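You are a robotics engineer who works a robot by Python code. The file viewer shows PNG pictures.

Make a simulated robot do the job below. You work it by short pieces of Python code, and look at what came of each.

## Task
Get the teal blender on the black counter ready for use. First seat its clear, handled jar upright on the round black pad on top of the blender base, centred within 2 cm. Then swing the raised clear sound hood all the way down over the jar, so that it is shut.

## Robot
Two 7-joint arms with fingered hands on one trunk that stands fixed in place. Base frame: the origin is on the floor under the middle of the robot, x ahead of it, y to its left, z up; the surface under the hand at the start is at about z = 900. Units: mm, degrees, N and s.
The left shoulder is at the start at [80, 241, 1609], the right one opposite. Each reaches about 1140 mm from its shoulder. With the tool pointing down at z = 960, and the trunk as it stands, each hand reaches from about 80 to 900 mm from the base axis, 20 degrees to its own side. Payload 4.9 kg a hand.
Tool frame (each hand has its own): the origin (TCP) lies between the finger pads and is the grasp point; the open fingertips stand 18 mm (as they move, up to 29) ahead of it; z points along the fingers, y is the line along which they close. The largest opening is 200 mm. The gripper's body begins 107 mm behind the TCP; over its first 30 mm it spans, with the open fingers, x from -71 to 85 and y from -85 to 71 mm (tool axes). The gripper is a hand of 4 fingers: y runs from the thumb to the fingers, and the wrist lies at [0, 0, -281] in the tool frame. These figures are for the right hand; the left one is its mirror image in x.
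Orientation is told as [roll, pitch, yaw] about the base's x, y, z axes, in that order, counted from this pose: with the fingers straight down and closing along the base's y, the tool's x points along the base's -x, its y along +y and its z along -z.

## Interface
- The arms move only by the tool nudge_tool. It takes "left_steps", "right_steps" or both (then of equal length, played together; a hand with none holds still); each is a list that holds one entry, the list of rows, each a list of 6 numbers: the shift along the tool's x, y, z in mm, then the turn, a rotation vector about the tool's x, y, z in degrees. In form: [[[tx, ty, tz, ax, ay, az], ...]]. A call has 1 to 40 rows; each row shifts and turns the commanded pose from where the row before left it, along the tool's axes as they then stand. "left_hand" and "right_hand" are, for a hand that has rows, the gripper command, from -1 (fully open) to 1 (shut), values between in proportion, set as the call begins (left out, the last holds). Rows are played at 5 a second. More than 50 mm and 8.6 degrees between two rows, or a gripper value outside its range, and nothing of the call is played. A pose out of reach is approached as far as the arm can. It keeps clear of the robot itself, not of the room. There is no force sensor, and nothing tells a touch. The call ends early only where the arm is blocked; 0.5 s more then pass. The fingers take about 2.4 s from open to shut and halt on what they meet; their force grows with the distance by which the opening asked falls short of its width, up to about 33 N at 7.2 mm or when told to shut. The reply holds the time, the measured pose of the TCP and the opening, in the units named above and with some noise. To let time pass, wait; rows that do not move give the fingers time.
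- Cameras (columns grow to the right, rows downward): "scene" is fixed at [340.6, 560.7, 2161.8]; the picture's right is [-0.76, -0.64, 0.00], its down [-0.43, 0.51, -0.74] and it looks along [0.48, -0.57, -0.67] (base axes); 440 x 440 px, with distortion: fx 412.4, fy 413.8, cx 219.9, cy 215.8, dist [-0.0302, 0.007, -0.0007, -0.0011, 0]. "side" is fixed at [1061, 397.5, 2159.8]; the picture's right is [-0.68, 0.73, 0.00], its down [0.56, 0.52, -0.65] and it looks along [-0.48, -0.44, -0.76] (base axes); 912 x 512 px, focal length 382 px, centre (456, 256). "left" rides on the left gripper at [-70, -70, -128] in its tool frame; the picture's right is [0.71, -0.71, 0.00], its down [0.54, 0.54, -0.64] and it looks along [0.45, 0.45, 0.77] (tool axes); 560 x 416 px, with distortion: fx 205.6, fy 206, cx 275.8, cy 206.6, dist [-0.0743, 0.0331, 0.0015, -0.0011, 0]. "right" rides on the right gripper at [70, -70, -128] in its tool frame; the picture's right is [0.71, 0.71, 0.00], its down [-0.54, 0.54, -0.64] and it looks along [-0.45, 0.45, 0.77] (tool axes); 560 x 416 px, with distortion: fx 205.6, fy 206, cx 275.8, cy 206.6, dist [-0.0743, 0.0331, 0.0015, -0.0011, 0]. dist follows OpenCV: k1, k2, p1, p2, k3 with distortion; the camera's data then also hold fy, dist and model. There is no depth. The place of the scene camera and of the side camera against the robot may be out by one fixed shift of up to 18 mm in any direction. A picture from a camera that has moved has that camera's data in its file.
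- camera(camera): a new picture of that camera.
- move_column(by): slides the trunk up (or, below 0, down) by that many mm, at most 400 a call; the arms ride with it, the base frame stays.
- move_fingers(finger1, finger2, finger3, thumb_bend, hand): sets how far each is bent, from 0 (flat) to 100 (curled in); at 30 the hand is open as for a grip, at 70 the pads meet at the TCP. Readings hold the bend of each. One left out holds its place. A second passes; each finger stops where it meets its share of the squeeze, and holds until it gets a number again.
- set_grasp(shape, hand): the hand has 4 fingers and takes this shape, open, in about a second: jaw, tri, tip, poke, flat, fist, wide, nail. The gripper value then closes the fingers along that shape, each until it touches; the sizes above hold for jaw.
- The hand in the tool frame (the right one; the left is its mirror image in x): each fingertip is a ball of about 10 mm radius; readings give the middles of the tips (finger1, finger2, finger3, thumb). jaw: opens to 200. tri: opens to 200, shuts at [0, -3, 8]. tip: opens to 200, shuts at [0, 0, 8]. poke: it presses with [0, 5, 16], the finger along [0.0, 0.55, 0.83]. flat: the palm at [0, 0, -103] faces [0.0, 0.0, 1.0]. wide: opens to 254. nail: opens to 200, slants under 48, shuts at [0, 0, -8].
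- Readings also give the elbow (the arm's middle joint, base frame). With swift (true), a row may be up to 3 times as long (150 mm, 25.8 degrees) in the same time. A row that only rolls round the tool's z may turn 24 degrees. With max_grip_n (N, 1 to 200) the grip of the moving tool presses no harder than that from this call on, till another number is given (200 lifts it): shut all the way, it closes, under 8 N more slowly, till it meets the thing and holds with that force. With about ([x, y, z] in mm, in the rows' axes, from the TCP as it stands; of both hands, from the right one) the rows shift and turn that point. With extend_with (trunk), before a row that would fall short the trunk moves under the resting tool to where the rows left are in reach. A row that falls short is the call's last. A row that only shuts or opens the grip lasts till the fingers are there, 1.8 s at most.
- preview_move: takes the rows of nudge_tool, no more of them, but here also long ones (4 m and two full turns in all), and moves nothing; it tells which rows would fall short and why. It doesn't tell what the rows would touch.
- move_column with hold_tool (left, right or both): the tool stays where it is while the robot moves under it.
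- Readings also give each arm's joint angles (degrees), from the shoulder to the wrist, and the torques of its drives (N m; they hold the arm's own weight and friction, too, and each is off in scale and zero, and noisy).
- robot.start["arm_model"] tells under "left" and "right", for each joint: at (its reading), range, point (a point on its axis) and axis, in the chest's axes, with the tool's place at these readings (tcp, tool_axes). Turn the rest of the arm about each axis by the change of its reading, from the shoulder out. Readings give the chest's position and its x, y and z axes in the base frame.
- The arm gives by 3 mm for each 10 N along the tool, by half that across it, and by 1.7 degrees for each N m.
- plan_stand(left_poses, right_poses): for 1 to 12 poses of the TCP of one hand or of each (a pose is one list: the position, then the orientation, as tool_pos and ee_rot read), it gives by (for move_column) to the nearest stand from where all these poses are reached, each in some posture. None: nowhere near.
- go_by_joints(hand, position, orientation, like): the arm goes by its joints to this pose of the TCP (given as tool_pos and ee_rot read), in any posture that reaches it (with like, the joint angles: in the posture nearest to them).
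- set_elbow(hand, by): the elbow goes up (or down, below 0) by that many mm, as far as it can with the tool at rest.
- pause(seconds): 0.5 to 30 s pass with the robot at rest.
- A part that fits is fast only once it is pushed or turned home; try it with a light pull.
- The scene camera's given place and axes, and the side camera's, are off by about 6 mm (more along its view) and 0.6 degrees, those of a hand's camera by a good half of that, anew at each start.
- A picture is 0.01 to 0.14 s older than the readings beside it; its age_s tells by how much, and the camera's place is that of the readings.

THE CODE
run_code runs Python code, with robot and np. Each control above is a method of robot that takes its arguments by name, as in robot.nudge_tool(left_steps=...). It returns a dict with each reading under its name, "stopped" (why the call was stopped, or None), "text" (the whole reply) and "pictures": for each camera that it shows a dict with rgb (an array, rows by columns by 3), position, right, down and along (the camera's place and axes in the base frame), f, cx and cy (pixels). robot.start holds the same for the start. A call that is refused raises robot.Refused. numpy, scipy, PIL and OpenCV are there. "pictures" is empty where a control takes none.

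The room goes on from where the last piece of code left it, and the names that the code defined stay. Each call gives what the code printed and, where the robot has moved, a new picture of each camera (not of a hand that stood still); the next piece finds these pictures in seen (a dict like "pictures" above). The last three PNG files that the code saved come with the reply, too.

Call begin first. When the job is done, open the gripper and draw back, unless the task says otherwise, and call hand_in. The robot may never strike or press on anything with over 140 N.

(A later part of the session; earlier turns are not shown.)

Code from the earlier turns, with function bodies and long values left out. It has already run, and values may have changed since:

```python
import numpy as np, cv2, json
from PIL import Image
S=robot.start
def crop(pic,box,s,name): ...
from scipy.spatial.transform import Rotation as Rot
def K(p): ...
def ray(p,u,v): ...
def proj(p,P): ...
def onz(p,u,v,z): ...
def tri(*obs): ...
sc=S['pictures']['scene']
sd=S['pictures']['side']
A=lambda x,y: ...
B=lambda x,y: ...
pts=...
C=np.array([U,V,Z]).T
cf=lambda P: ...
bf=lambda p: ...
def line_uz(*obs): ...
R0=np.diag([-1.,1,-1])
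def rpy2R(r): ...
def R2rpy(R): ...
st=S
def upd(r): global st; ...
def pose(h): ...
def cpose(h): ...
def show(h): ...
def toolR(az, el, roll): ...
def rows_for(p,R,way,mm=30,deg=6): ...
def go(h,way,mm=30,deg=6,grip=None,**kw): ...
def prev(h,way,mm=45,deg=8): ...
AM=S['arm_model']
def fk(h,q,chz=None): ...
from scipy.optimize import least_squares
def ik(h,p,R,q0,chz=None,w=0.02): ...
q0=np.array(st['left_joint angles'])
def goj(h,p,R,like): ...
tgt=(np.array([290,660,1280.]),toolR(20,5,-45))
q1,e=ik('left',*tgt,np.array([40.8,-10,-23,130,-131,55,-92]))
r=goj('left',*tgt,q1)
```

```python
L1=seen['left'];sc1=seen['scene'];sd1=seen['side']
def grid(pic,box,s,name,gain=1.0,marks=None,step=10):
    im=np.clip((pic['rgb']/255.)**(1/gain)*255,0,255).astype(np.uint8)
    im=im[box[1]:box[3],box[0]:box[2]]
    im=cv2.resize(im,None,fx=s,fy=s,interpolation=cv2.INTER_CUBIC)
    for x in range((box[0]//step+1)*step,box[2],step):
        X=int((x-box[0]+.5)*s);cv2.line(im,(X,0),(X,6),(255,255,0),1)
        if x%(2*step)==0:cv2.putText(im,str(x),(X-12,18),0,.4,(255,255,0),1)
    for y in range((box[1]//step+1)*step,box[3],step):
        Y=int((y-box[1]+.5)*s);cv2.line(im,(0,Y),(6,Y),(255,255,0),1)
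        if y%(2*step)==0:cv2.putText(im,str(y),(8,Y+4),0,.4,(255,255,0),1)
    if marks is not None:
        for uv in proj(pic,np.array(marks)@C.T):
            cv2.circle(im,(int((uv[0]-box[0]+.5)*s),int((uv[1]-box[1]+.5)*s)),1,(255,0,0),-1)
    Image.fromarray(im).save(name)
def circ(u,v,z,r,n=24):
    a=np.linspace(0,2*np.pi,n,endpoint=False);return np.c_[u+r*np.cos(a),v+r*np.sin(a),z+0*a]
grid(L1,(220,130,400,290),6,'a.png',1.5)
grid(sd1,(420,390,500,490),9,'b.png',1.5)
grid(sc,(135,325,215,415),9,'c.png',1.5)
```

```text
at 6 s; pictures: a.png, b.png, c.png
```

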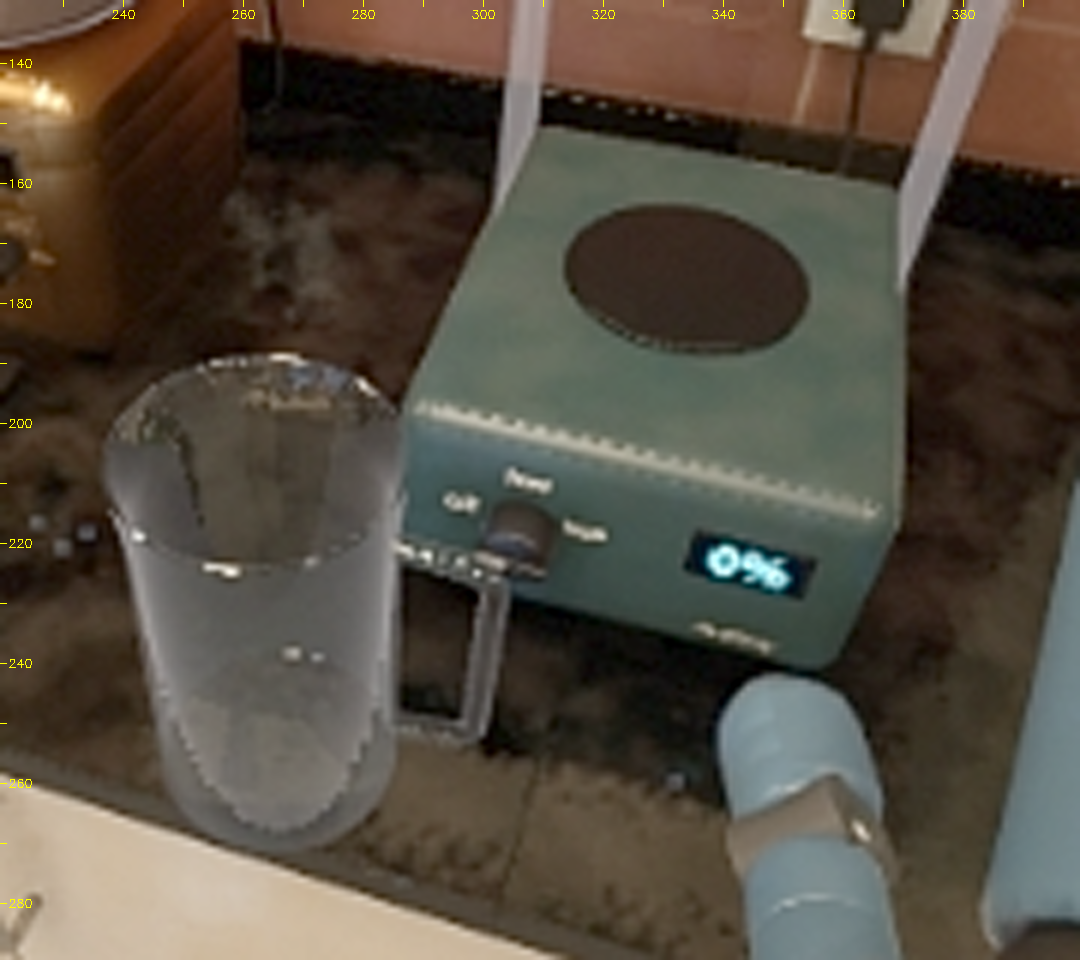

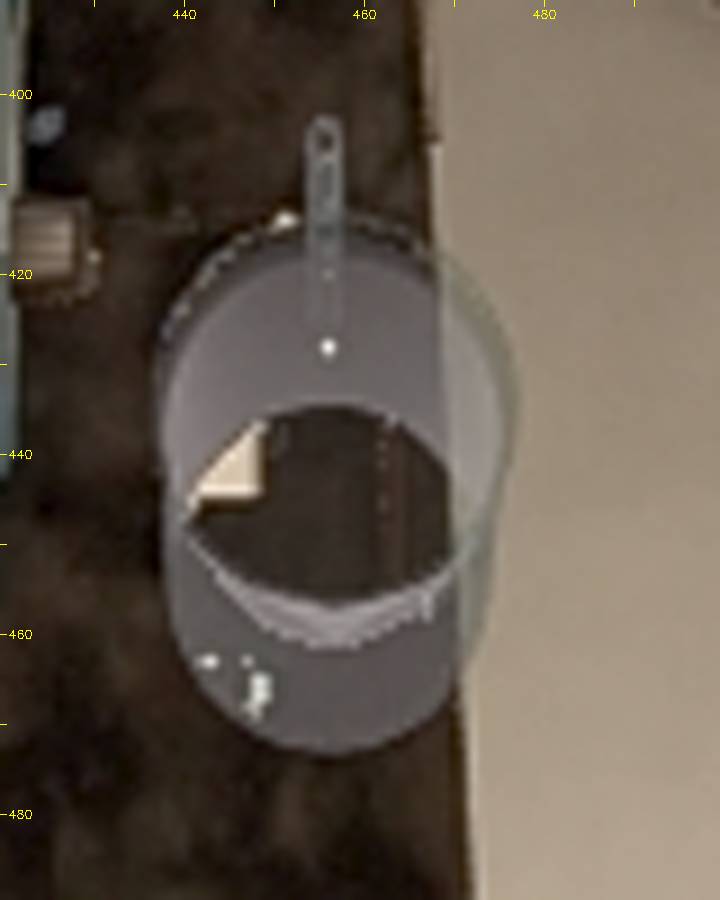

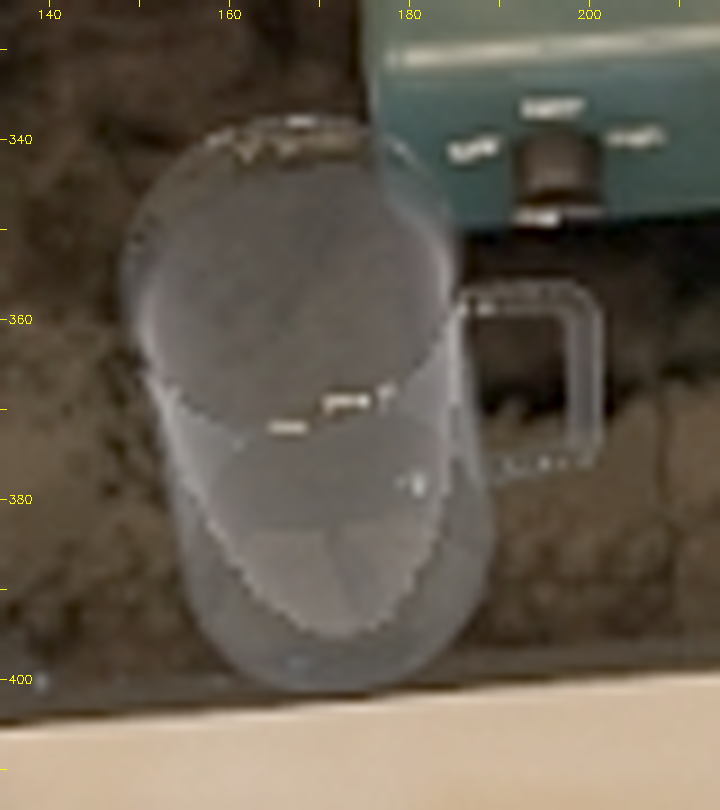

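```python
def fitcirc(obs,x0,fixz=None):
    # obs: list of (pic,[(u,v),...]); x=(u,v,z,r)
    def f(x):
        z=x[2] if fixz is None else fixz
        out=[]
        for p,l in obs:
            for uv in l:
                P=cf(onz(p,*uv,z));out.append(np.hypot(*(P[:2]-x[:2]))-x[3])
        return out+[1e-3*(x[2]-x0[2])]
    s=least_squares(f,x0);return s.x,np.round(np.std(s.fun),1)
G=lambda box,s,l:[(box[0]+x/s-.5,box[1]+y/s-.5) for x,y in l]
rimL=G((220,130),6,[(104,460),(130,410),(200,368),(280,355),(360,380),(404,440),(380,520),(310,562),(225,570),(138,536)])
rimD=G((420,390),9,[(155,400),(180,310),(285,217),(410,232),(490,300),(518,400),(490,520),(330,645)])
rimS=G((135,325),9,[(122,270),(150,190),(220,135),(300,118),(400,148),(455,250),(385,395),(290,430),(165,385)])
print('rim',fitcirc([(L1,rimL),(sd1,rimD),(sc,rimS)],[447,740,1086,55]))
for o in [(L1,rimL),(sd1,rimD),(sc,rimS)]:print('  ',fitcirc([o],[447,740,1086,55],1086))
botL=G((220,130),6,[(165,775),(200,828),(270,850),(340,832),(385,780)])
botD=G((420,390),9,[(170,620),(220,710),(330,757),(430,720),(485,630)])
botS=G((135,325),9,[(185,600),(240,668),(330,692),(420,665),(480,595),(495,540)])
print('bot',fitcirc([(L1,botL),(sd1,botD),(sc,botS)],[447,740,900,55]))
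for o in [(L1,botL),(sd1,botD),(sc,botS)]:print('  ',fitcirc([o],[447,740,900,55],900))
X,e=tri((L1,*G((220,130),6,[(497,580)])[0]),(sd1,*G((420,390),9,[(325,135)])[0]),(sc,*G((135,325),9,[(583,297)])[0]));print('handle top',cf(X),e)
X,e=tri((L1,*G((220,130),6,[(475,732)])[0]),(sc,*G((135,325),9,[(585,452)])[0]));print('handle bot',cf(X),e)
X,e=tri((L1,*G((220,130),6,[(687,278)])[0]),*pts['pad']);print('pad',cf(X),e)
for shp in ['tri','tip','jaw']:
    r=upd(robot.set_grasp(shape=shp,hand='left'));print(shp,r['left_fingertips'],r['left_bend'])
    r=upd(robot.nudge_tool(left_steps=[[[0]*6]],left_hand=0.0));print(shp,r['left_fingertips'],r['left_grip_width'],r['left_bend'])
    Image.fromarray(np.vstack([r['pictures']['left']['rgb'],cv2.resize(r['pictures']['side']['rgb'][280:440,470:685],(560,416))])).save(shp+'.png')
```

```text
rim (array([ 444.2,  742.5, 1100.3,   52.5]), np.float64(4.0))
   (array([ 459.2,  751.9, 1086. ,   53.4]), np.float64(0.6))
   (array([ 448.3,  738.3, 1086. ,   56. ]), np.float64(2.5))
   (array([ 446.7,  742.1, 1086. ,   53.4]), np.float64(0.7))
bot (array([446.9, 742.4, 914. ,  53.4]), np.float64(4.8))
   (array([457.7, 751.1, 900. ,  52.5]), np.float64(0.2))
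   (array([449.7, 736. , 900. ,  54.6]), np.float64(0.2))
   (array([448.4, 741.6, 900. ,  55.7]), np.float64(0.3))
handle top [ 445.3  653.5 1068.1] [6.3, 4.3, 5.9]
handle bot [ 391.4  651.4 1061.1] [0.1, 0.1]
pad [ 686.5  617.7 1036.5] [7.1, 5.1, 6.3]
tri [[-109.3, 0.2, 7.7], [-0.3, 110.1, 8.6], [109.8, 0.2, 8.6], [-0.3, -109.7, 7.8]] [30.0, 30.0, 30.0, 30.0]
tri [[-59.8, -0.2, 8.2], [0.7, 59.7, 7.7], [59.8, -0.6, 7.6], [0.3, -60.4, 8.6]] 98.5 [50.0, 50.0, 50.0, 50.0]
Traceback (most recent call last):
  File "code8", line 29, in <module>
    Image.fromarray(np.vstack([r['pictures']['left']['rgb'],cv2.resize(r['pictures']['side']['rgb'][280:440,470:685],(560,416))])).save(shp+'.png')
                               ~~~~~~~~~~~~~^^^^^^^^
KeyError: 'left'
at 10 s; pictures: scene, left, side
```

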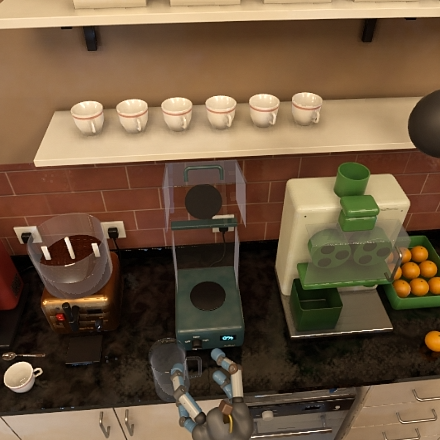

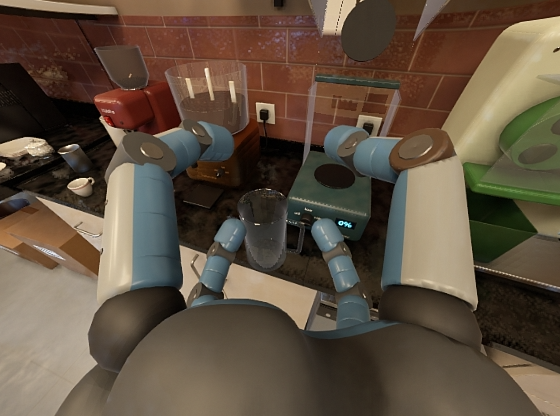

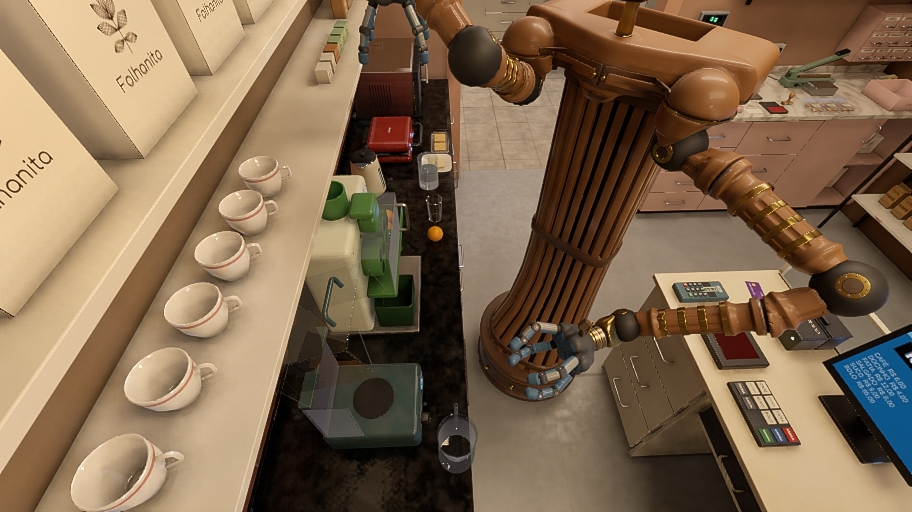

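```python
views=[]
def snap(cams=('left','scene','side')):
    d={}
    for c in cams:
        d[c]=robot.camera(camera=c)['pictures'][c]
    d['st']=st;views.append(d);return d
r=upd(robot.set_grasp(shape='jaw',hand='left'))
r=upd(robot.nudge_tool(left_steps=[[[0]*6]*3],left_hand=-1.0))
w=[(np.array([430,800,1330.]),toolR(-10,5,-45))]
prev('left',w)
go('left',w);d=snap();Image.fromarray(d['left']['rgb']).resize((1120,832),Image.BICUBIC).save('a.png')
```

```text
5 every row is in reach
left fingertips at the last pose, as now bent (base frame): [[945.0, 286.0, 1408.0], [937.0, 296.0, 1254.0], [809.0, 208.0, 1253.0], [818.0, 198.0, 1408.0]]
left uvz [ 429.9  802.2 1331.2] z [0.981, -0.177, -0.081] y [0.068, 0.701, -0.71] w 199.2 q [49.8, 94.4, -132.3, 78.3, -124.9, -47.4, -8.2] elbow [-127.8  674.8 1614.4] chest 1606.4
at 14 s; pictures: scene, left, side, a.png
```

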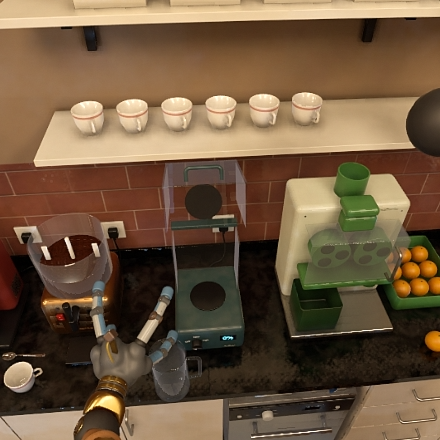

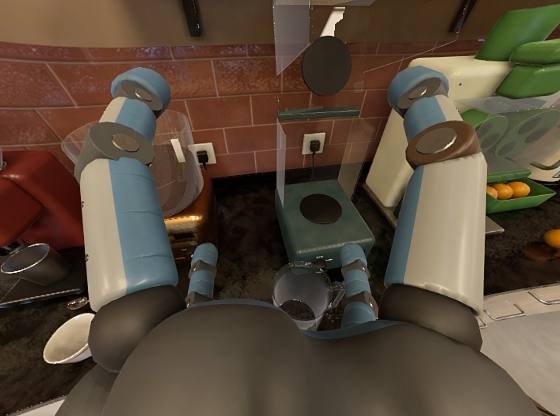

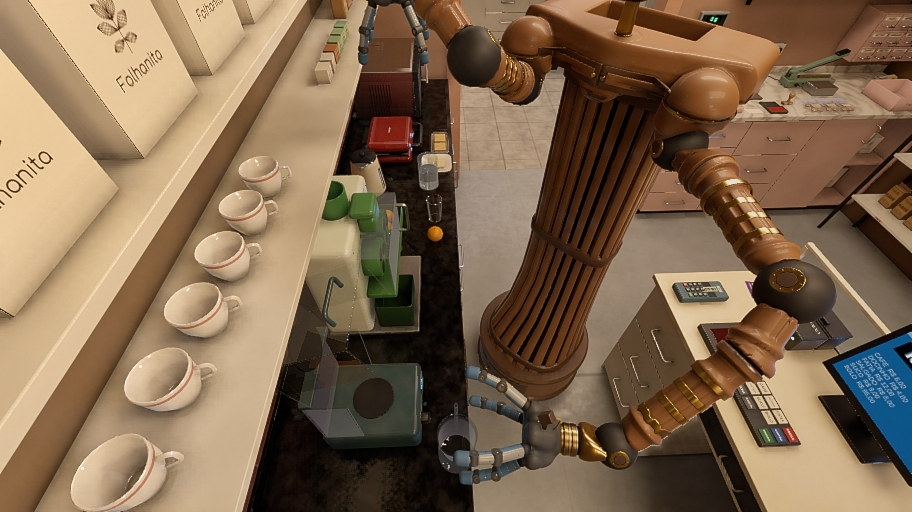

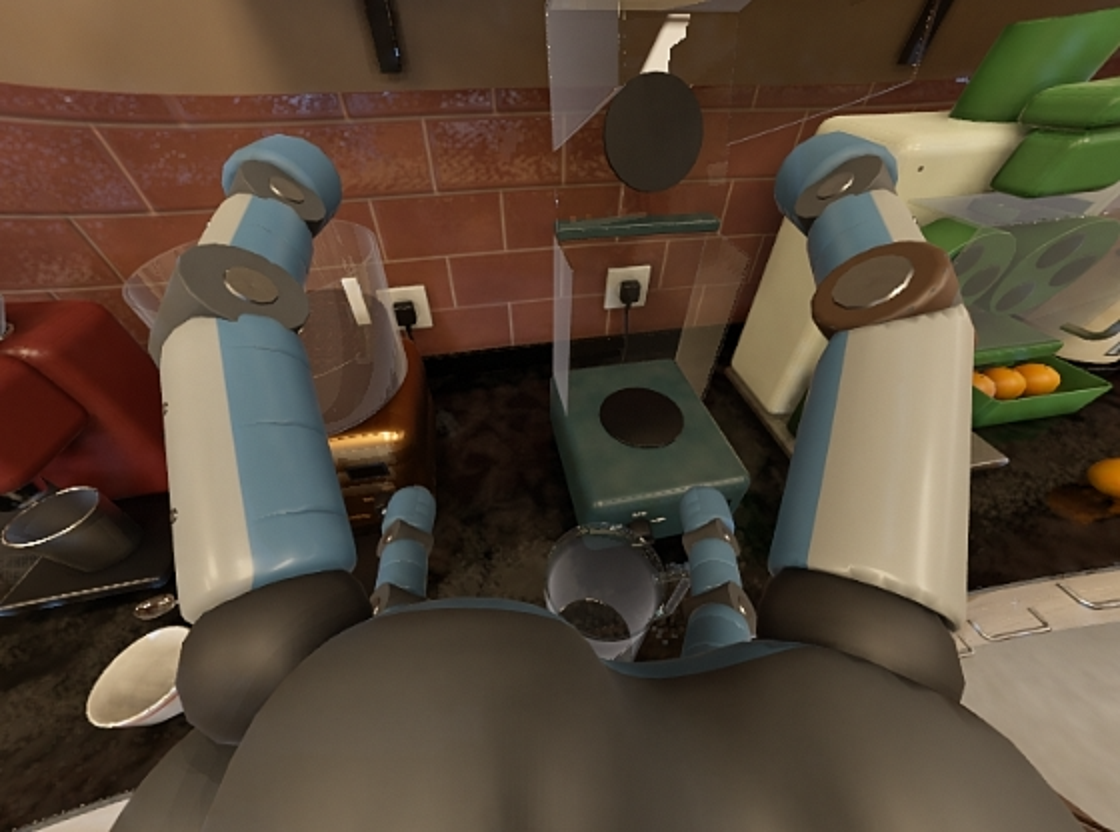

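```python
w=[(np.array([420,700,1480.]),toolR(0,-10,-45)),(np.array([480,613,1580.]),toolR(0,-10,-45))]
prev('left',w)
```

```text
9 every row is in reach
left fingertips at the last pose, as now bent (base frame): [[824.0, 142.0, 1658.0], [843.0, 123.0, 1505.0], [733.0, 14.0, 1504.0], [714.0, 33.0, 1656.0]]
at 14 s; pictures: scene, side
```

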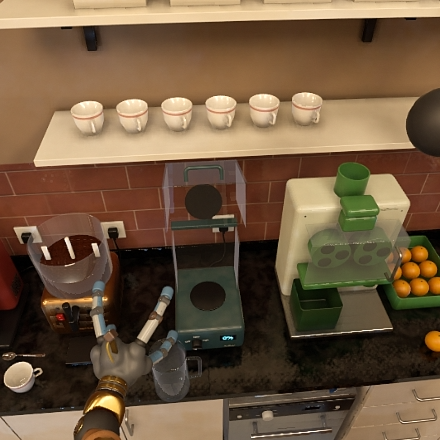

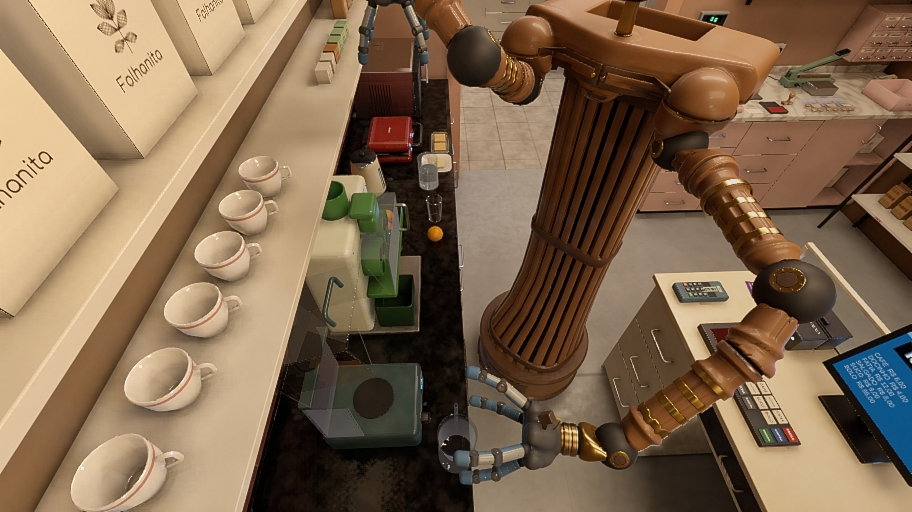

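```python
go('left',w);d=snap();Image.fromarray(d['left']['rgb']).resize((1120,832),Image.BICUBIC).save('a.png')
go('left',[(np.array([490,760,1600.]),toolR(-20,0,-45))]);d=snap();Image.fromarray(d['left']['rgb']).resize((1120,832),Image.BICUBIC).save('b.png')
```

```text
left uvz [ 480.9  612.  1579.6] z [0.985, 0.004, 0.17] y [0.117, 0.708, -0.697] w 199.2 q [60.5, 91.6, -101.0, 120.5, -57.7, -25.1, -81.7] elbow [-198.3  667.2 1608.6] chest 1606.4
left uvz [ 491.6  759.4 1600. ] z [0.938, -0.347, 0.004] y [0.249, 0.666, -0.703] w 199.2 q [48.5, 67.9, -60.0, 80.4, -49.5, 50.3, -105.1] elbow [-109.1  649.5 1462.6] chest 1608.2
at 19 s; pictures: scene, left, side, a.png, b.png
```

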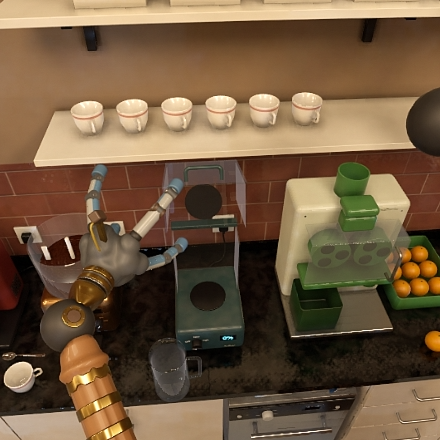

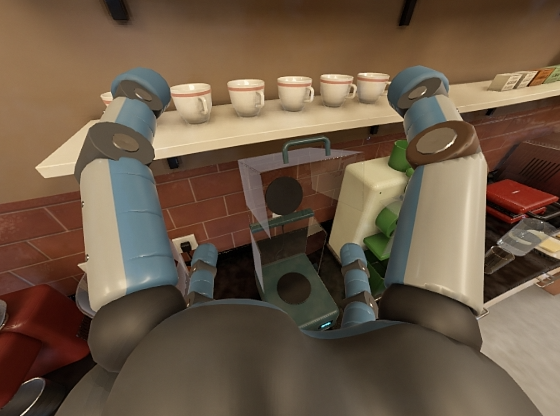

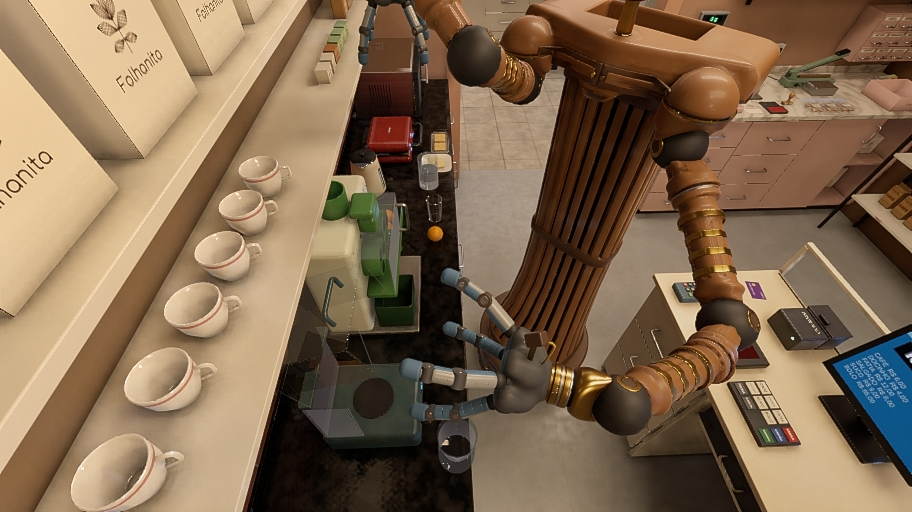

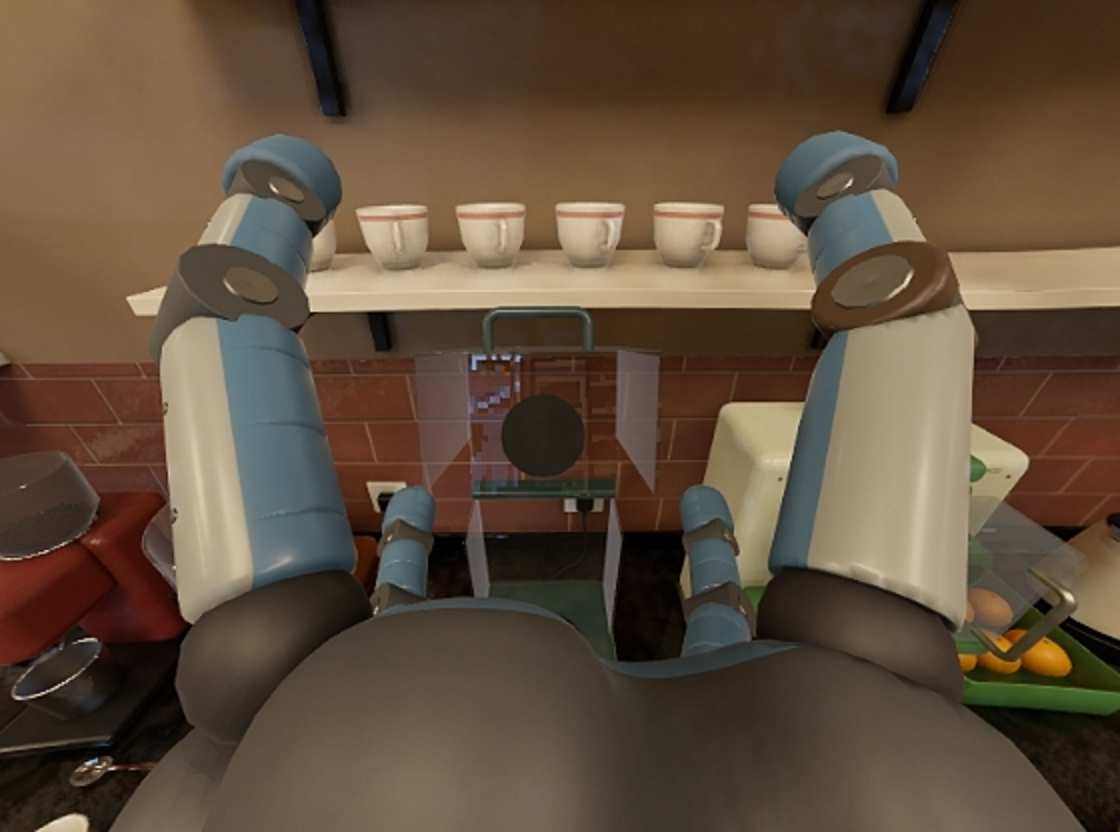

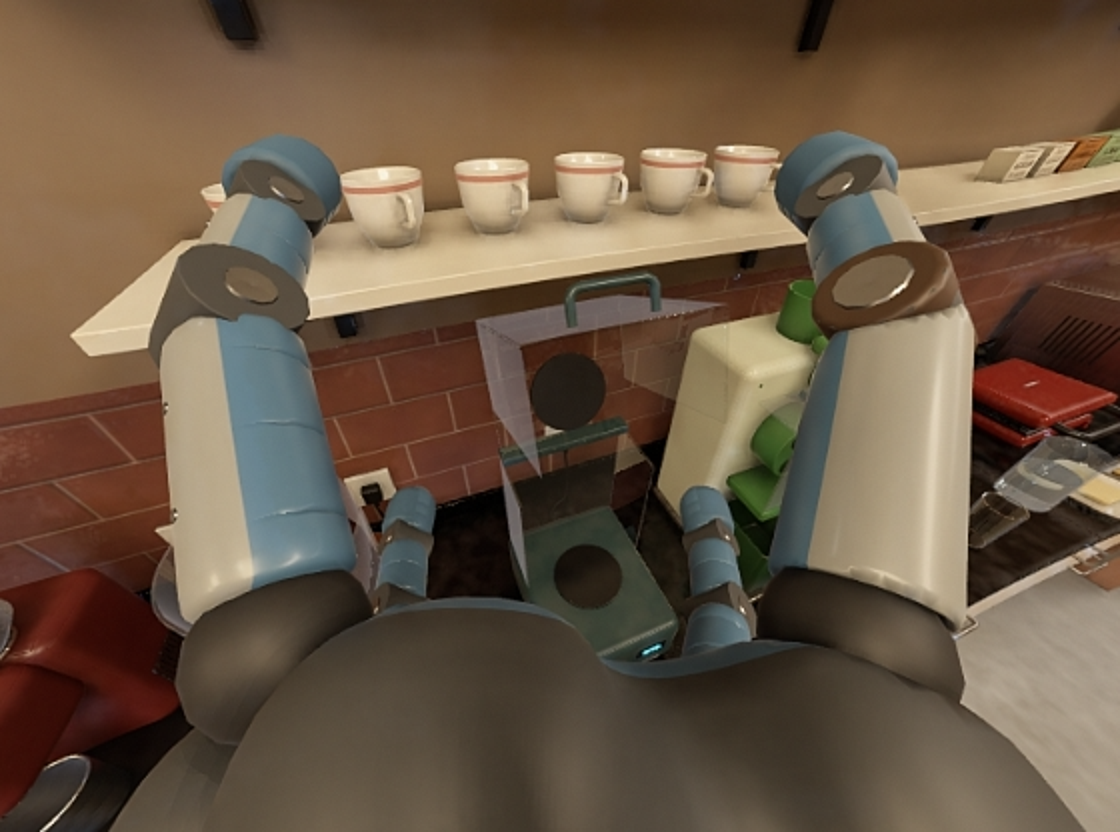

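```python
L2,L3,L4=[v['left'] for v in views[:3]]
grid(L2,(260,0,400,270),5,'a.png',1.5)
grid(L3,(195,140,345,320),6,'b.png',1.5)
grid(L4,(225,125,375,335),6,'c.png',1.5)
```

```text
at 19 s; pictures: a.png, b.png, c.png
```

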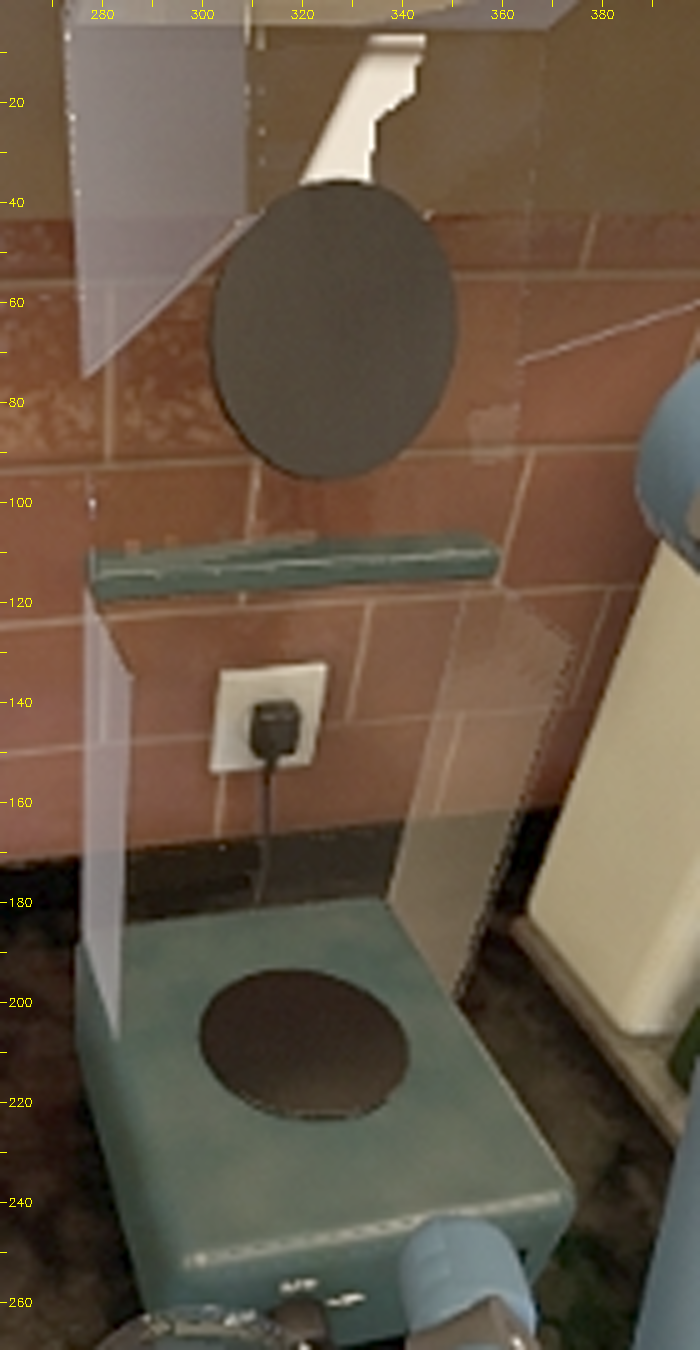

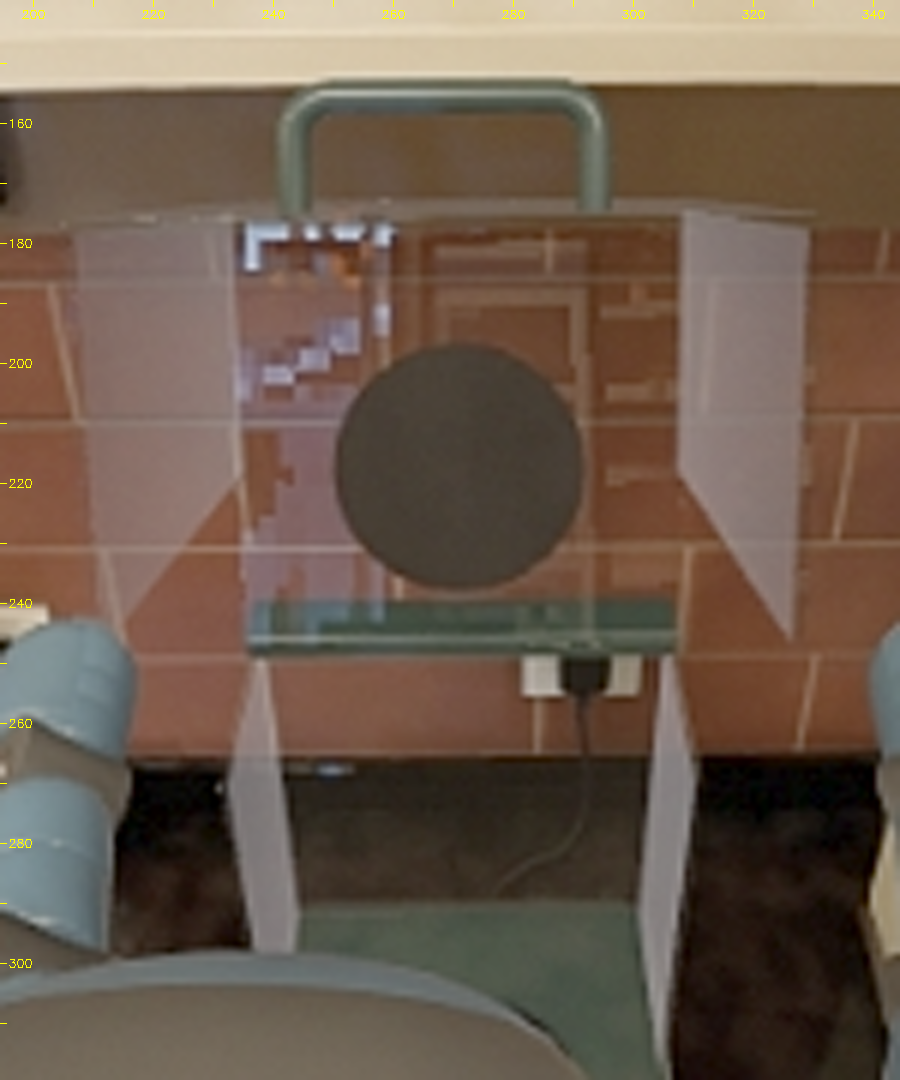

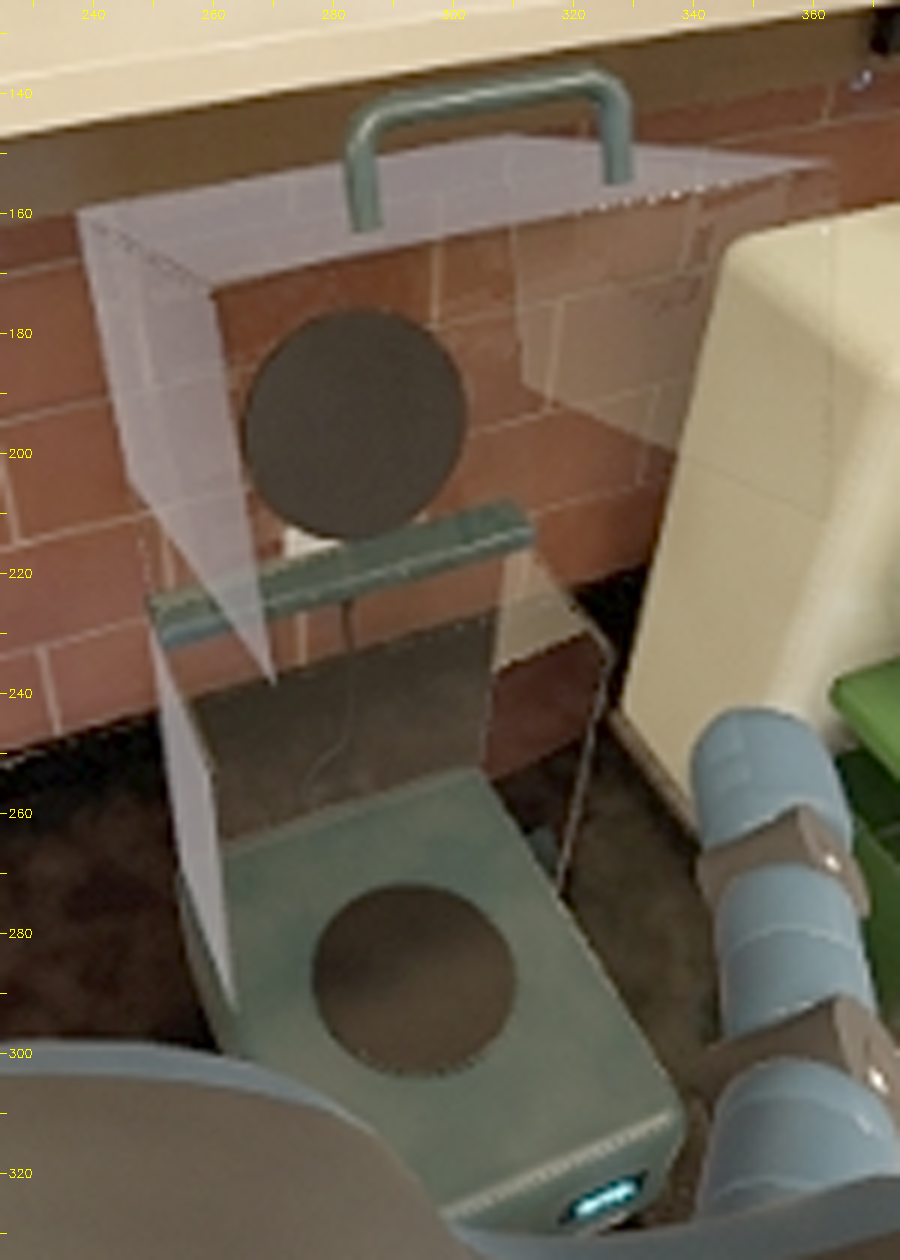

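```python
def g(p,box,s):return lambda x,y:(p,box[0]+x/s-.5,box[1]+y/s-.5)
a1=g(L1,(220,130),6);a2=g(L2,(260,0),5);a3=g(L3,(195,140),6);a4=g(L4,(225,125),6)
OB={
'pad':[A(351,623),B(454,592),a1(687,277),a2(304,1043),a4(414,979)],
'hoodpad':[A(334,246),a2(333,329),a3(459,466),a4(356,423),(L1,366.5,31)],
'hndL':[A(266,113),B(260,266),a3(298,103),a4(364,125)],
'hndR':[A(403,108),B(291,117),a3(587,100),a4(610,83)],
'hndLb':[A(264,163),B(299,300),a3(293,212),a4(367,226)],
'hndRb':[A(407,155),B(328,146),a3(595,208),a4(619,179)],
'hingeFL':[A(207,351),B(205,630),a2(92,580),a3(247,640),a4(163,630)],
'hingeFR':[A(468,334),B(268,311),a2(499,553),a3(677,637),a4(535,528)],
'hoodFL':[A(170,190),B(345,402),a3(70,224),a4(212,290)],
'hoodFR':[A(504,172),a3(812,218),a4(832,162)],
'hoodTL':[A(181,93),a3(228,203),a4(78,212)],
'hoodTR':[A(465,80),a3(682,200),a4(512,135)],
'hoodBL':[A(187,368),a3(120,638),a4(274,686)],
'hoodBR':[A(503,349),a3(792,638),a4(832,522)],
'hoodML':[a2(86,378),a3(240,478),a4(130,478)],
'hoodMR':[a2(520,361),a3(680,472),a4(524,382)],
'wingLb':[B(416,742),a2(118,1040),a4(236,1012),a1(496,210)],
'wingRb':[a2(457,1000),a4(560,900),a1(902,288)],
'wingLt':[B(350,632),a2(133,677),a4(214,768)],
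'wingRt':[B(396,318),a2(573,640),a4(612,655)],
'disp':[A(431,791),B(647,535),a1(749,567),a4(603,1198)],
'plug':[A(413,354),a2(276,728),(L1,366,128)],
}
def camid(p):
    if abs(p['f']-205.6)<1: return 2
    return 0 if abs(p['f']-412.4)<1 else 1
def corr(p,c):
    q=dict(p);Rm=np.array([p['right'],p['down'],p['along']]).T
    u_,_,v_=np.linalg.svd(Rm);Rm=u_@v_
    q['position']=np.array(p['position'])+Rm@c[:3]
    Rm=Rm@Rot.from_rotvec(np.radians(c[3:6])).as_matrix()
    q['right'],q['down'],q['along']=Rm.T;return q
def BA(OB,extra=[]):
    names=list(OB);X0=np.array([tri(*OB[n])[0] for n in names])
    def f(x):
        cs=x[:18].reshape(3,6);X=x[18:].reshape(-1,3);out=[];cache={}
        def cc(p):
            if id(p) not in cache: cache[id(p)]=corr(p,cs[camid(p)])
            return cache[id(p)]
        for n,P in zip(names,X):
            for p,u,v in OB[n]: out+=list((proj(cc(p),P)[0]-[u,v])/.6)
        for P,(p,u,v) in extra: out+=list((proj(cc(p),P)[0]-[u,v])/1.0)
        out+=list((cs/np.array([[10,10,12,.5,.5,.5]]*2+[[2.5,2.5,3,.3,.3,.3]])).ravel())
        return np.array(out)
    s=least_squares(f,np.r_[np.zeros(18),X0.ravel()],loss='soft_l1')
    cs=s.x[:18].reshape(3,6);X=dict(zip(names,s.x[18:].reshape(-1,3)))
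    print(np.round(cs,2).tolist())
    for n in names: print(n,cf(X[n]),[round(float(np.linalg.norm(proj(corr(p,cs[camid(p)]),X[n])[0]-[u,v])),1) for p,u,v in OB[n]])
    return cs,X
CS,XX=BA(OB)
cc=lambda p:corr(p,CS[camid(p)])
print('rim',fitcirc([(cc(L1),rimL),(cc(sd1),rimD[:-1]),(cc(sc),rimS)],[447,740,1086,55]))
print('bot',fitcirc([(cc(L1),botL),(cc(sd1),botD),(cc(sc),botS)],[447,740,900,55]))
print('shelf',line_uz((cc(sc),35,161),(cc(sc),200,152),(cc(sd),243,500),(cc(sd),305,260),(cc(L3),270,145.5)))
```

```text
[[-7.32, -2.88, 13.55, -0.01, -0.48, -0.33], [-5.52, 15.41, -6.05, -0.18, 0.03, -0.12], [-1.01, 0.23, -2.96, -0.1, -0.57, -0.09]]
pad [ 693.7  631.1 1028.3] [0.2, 0.6, 0.4, 0.8, 0.4]
hoodpad [ 793.3  633.2 1357.9] [0.2, 0.1, 0.1, 0.4, 0.2]
hndL [ 693.9  673.7 1550.4] [0.4, 0.2, 0.3, 0.5]
hndR [ 695.2  588.2 1550.7] [0.3, 0.3, 0.2, 0.2]
hndLb [ 682.7  675.9 1521.5] [0.1, 0.3, 0.5, 0.3]
hndRb [ 684.5  585.8 1521.6] [0.1, 0.1, 0.2, 0.3]
hingeFL [ 789.   736.  1259.2] [0.2, 0.3, 0.6, 0.3, 1.0]
hingeFR [ 792.1  529.1 1261.1] [0.4, 0.3, 0.4, 0.2, 0.5]
hoodFL [ 650.5  733.1 1529.6] [0.5, 0.3, 0.3, 0.7]
hoodFR [ 652.7  528.2 1531.3] [0.5, 0.2, 0.8]
hoodTL [ 857.   738.6 1456. ] [0.6, 0.3, 0.1]
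hoodTR [ 853.   532.7 1459.9] [0.4, 0.7, 0.2]
hoodBL [ 620.5  730.6 1405.4] [0.8, 1.0, 1.7]
hoodBR [ 607.8  529.4 1420.2] [0.5, 0.1, 0.6]
hoodML [ 815.3  736.4 1337.4] [0.3, 0.5, 0.6]
hoodMR [ 816.5  530.4 1340.2] [0.5, 0.3, 0.7]
wingLb [ 708.6  735.  1032.5] [0.3, 0.3, 0.5, 1.0]
wingRb [ 702.2  533.1 1041. ] [1.1, 0.2, 0.7]
wingLt [ 709.1  734.  1247.2] [0.4, 0.1, 1.1]
wingRt [ 708.8  530.5 1251. ] [0.2, 0.4, 0.6]
disp [558.9 574.  983.4] [0.1, 0.2, 0.1, 0.2]
plug [ 971.1  562.6 1070.8] [0.6, 0.3, 0.2]
rim (array([ 452. ,  755.1, 1089.9,   52.9]), np.float64(0.7))
bot (array([454.3, 756. , 902.8,  54.8]), np.float64(0.9))
shelf [ 750.8 1555.6]
at 19 s; pictures: none, as the robot has not moved
```

```python
JAR=np.array([453,755.5,901.]);PAD=cf(XX['pad'])
Rg=toolR(75,3,-45)
pre=JAR+[0,0,105]-Rg[:,2]*165
print(pre)
w=[(np.array([400,720,1450.]),toolR(5,0,-45)),(np.array([390,660,1300.]),toolR(40,3,-45)),(np.array([405,610,1220.]),Rg)]
prev('left',w+[(pre,Rg),(JAR+[0,0,105],Rg),(JAR+[0,0,265],Rg),(np.array([520,600,1165]),toolR(17,3,-45)),(PAD+[0,0,130],toolR(17,3,-45))])
```

```text
[ 410.4  596.3 1014.6]
40 every row is in reach
left fingertips at the last pose, as now bent (base frame): [[983.0, 11.0, 1235.0], [975.0, 15.0, 1081.0], [902.0, -122.0, 1080.0], [909.0, -126.0, 1235.0]]
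at 19 s; pictures: scene, side
```

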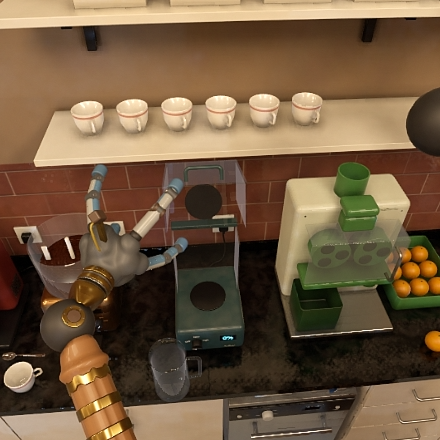

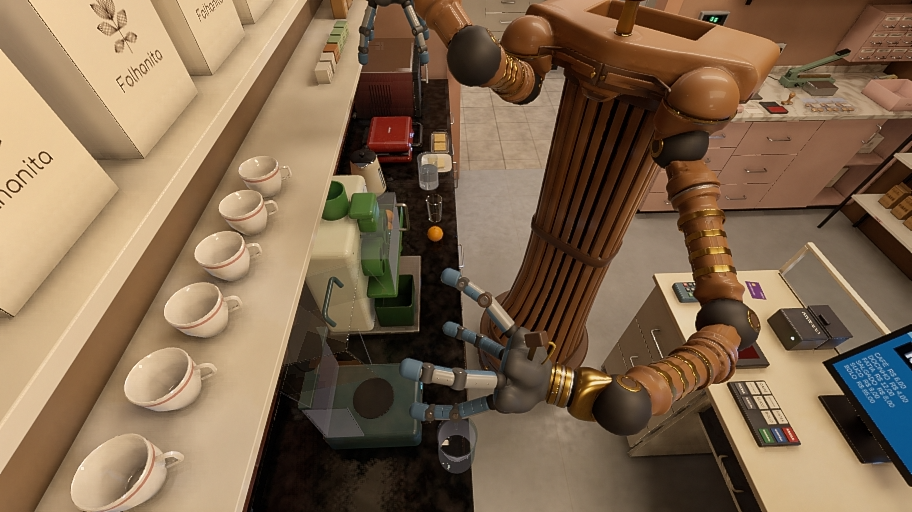

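```python
go('left',w,mm=25,deg=4);d=snap()
def jarm(u,v,z,h=188):return np.r_[circ(u,v,z,54,36),circ(u,v,z+h,53,36)]
grid(cc(d['left']),(180,90,420,310),4,'a.png',1.5,marks=np.r_[jarm(*JAR),circ(*PAD,60)])
```

```text
left uvz [ 403.3  609.6 1220.9] z [0.249, 0.967, -0.052] y [-0.697, 0.142, -0.703] w 199.2 q [43.2, 30.4, -100.9, 105.1, -57.7, -93.9, -142.5] elbow [ -70.3  442.3 1220.9] chest 1608.6
at 26 s; pictures: scene, left, side, a.png
```

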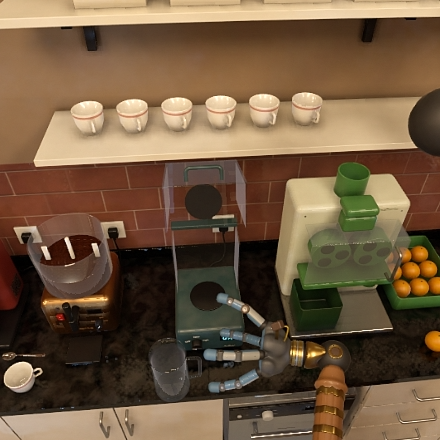

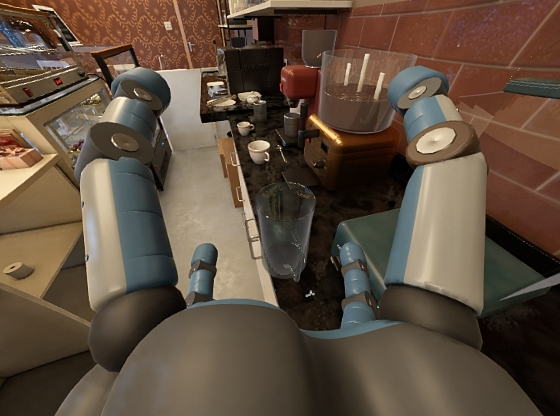

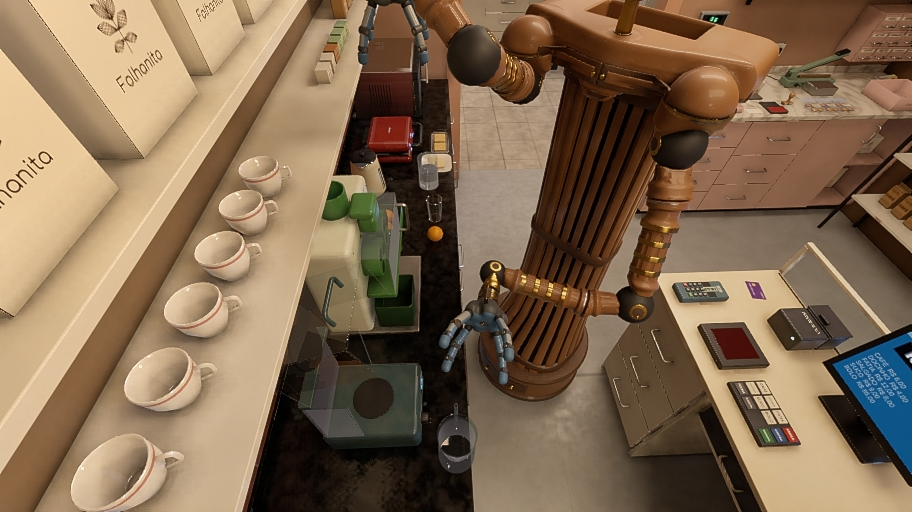

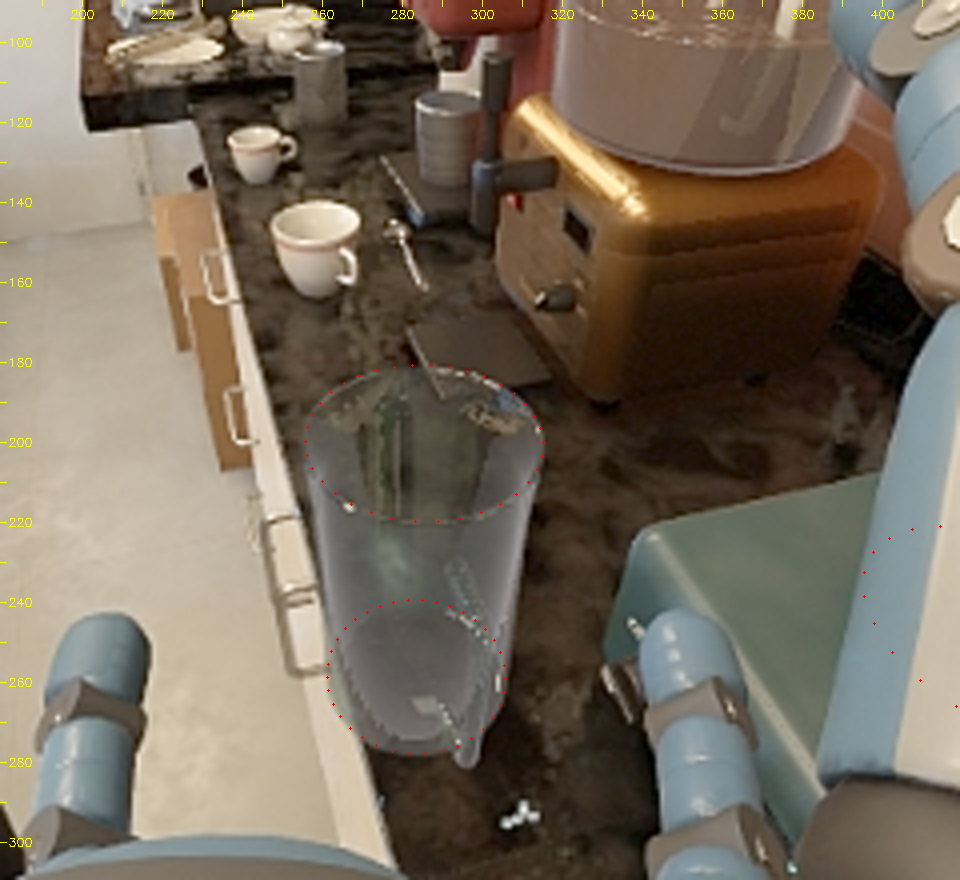

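```python
L5=d['left']
go('left',[(pre+[0,0,20],Rg)],mm=20,deg=4);d=snap();L6=d['left']
grid(cc(L6),(200,50,380,260),5,'a.png',1.5,marks=np.r_[jarm(*JAR)])
grid(cc(d['scene']),(140,310,360,440),5,'b.png',1.5,marks=np.r_[jarm(*JAR)])
X,e=tri((cc(L1),*G((220,130),6,[(497,580)])[0]),(cc(sd1),*G((420,390),9,[(325,135)])[0]),(cc(sc),*G((135,325),9,[(583,297)])[0]));print('handle top',cf(X),e)
X,e=tri((cc(L1),*G((220,130),6,[(475,732)])[0]),(cc(sc),*G((135,325),9,[(585,452)])[0]),(cc(L5),*G((180,90),4,[(467,755)])[0]));print('handle bot',cf(X),e)
```

```text
left uvz [ 408.9  595.7 1034.9] z [0.259, 0.965, -0.052] y [-0.694, 0.149, -0.704] w 199.2 q [35.1, 24.9, -100.8, 77.7, -62.1, -88.1, -119.4] elbow [ -47.2  398.5 1201.4] chest 1608.6
handle top [ 454.1  665.6 1055.5] [0.4, 2.0, 1.8]
handle bot [451.6 666.5 961. ] [0.9, 1.2, 0.6]
at 29 s; pictures: scene, left, side, a.png, b.png
```

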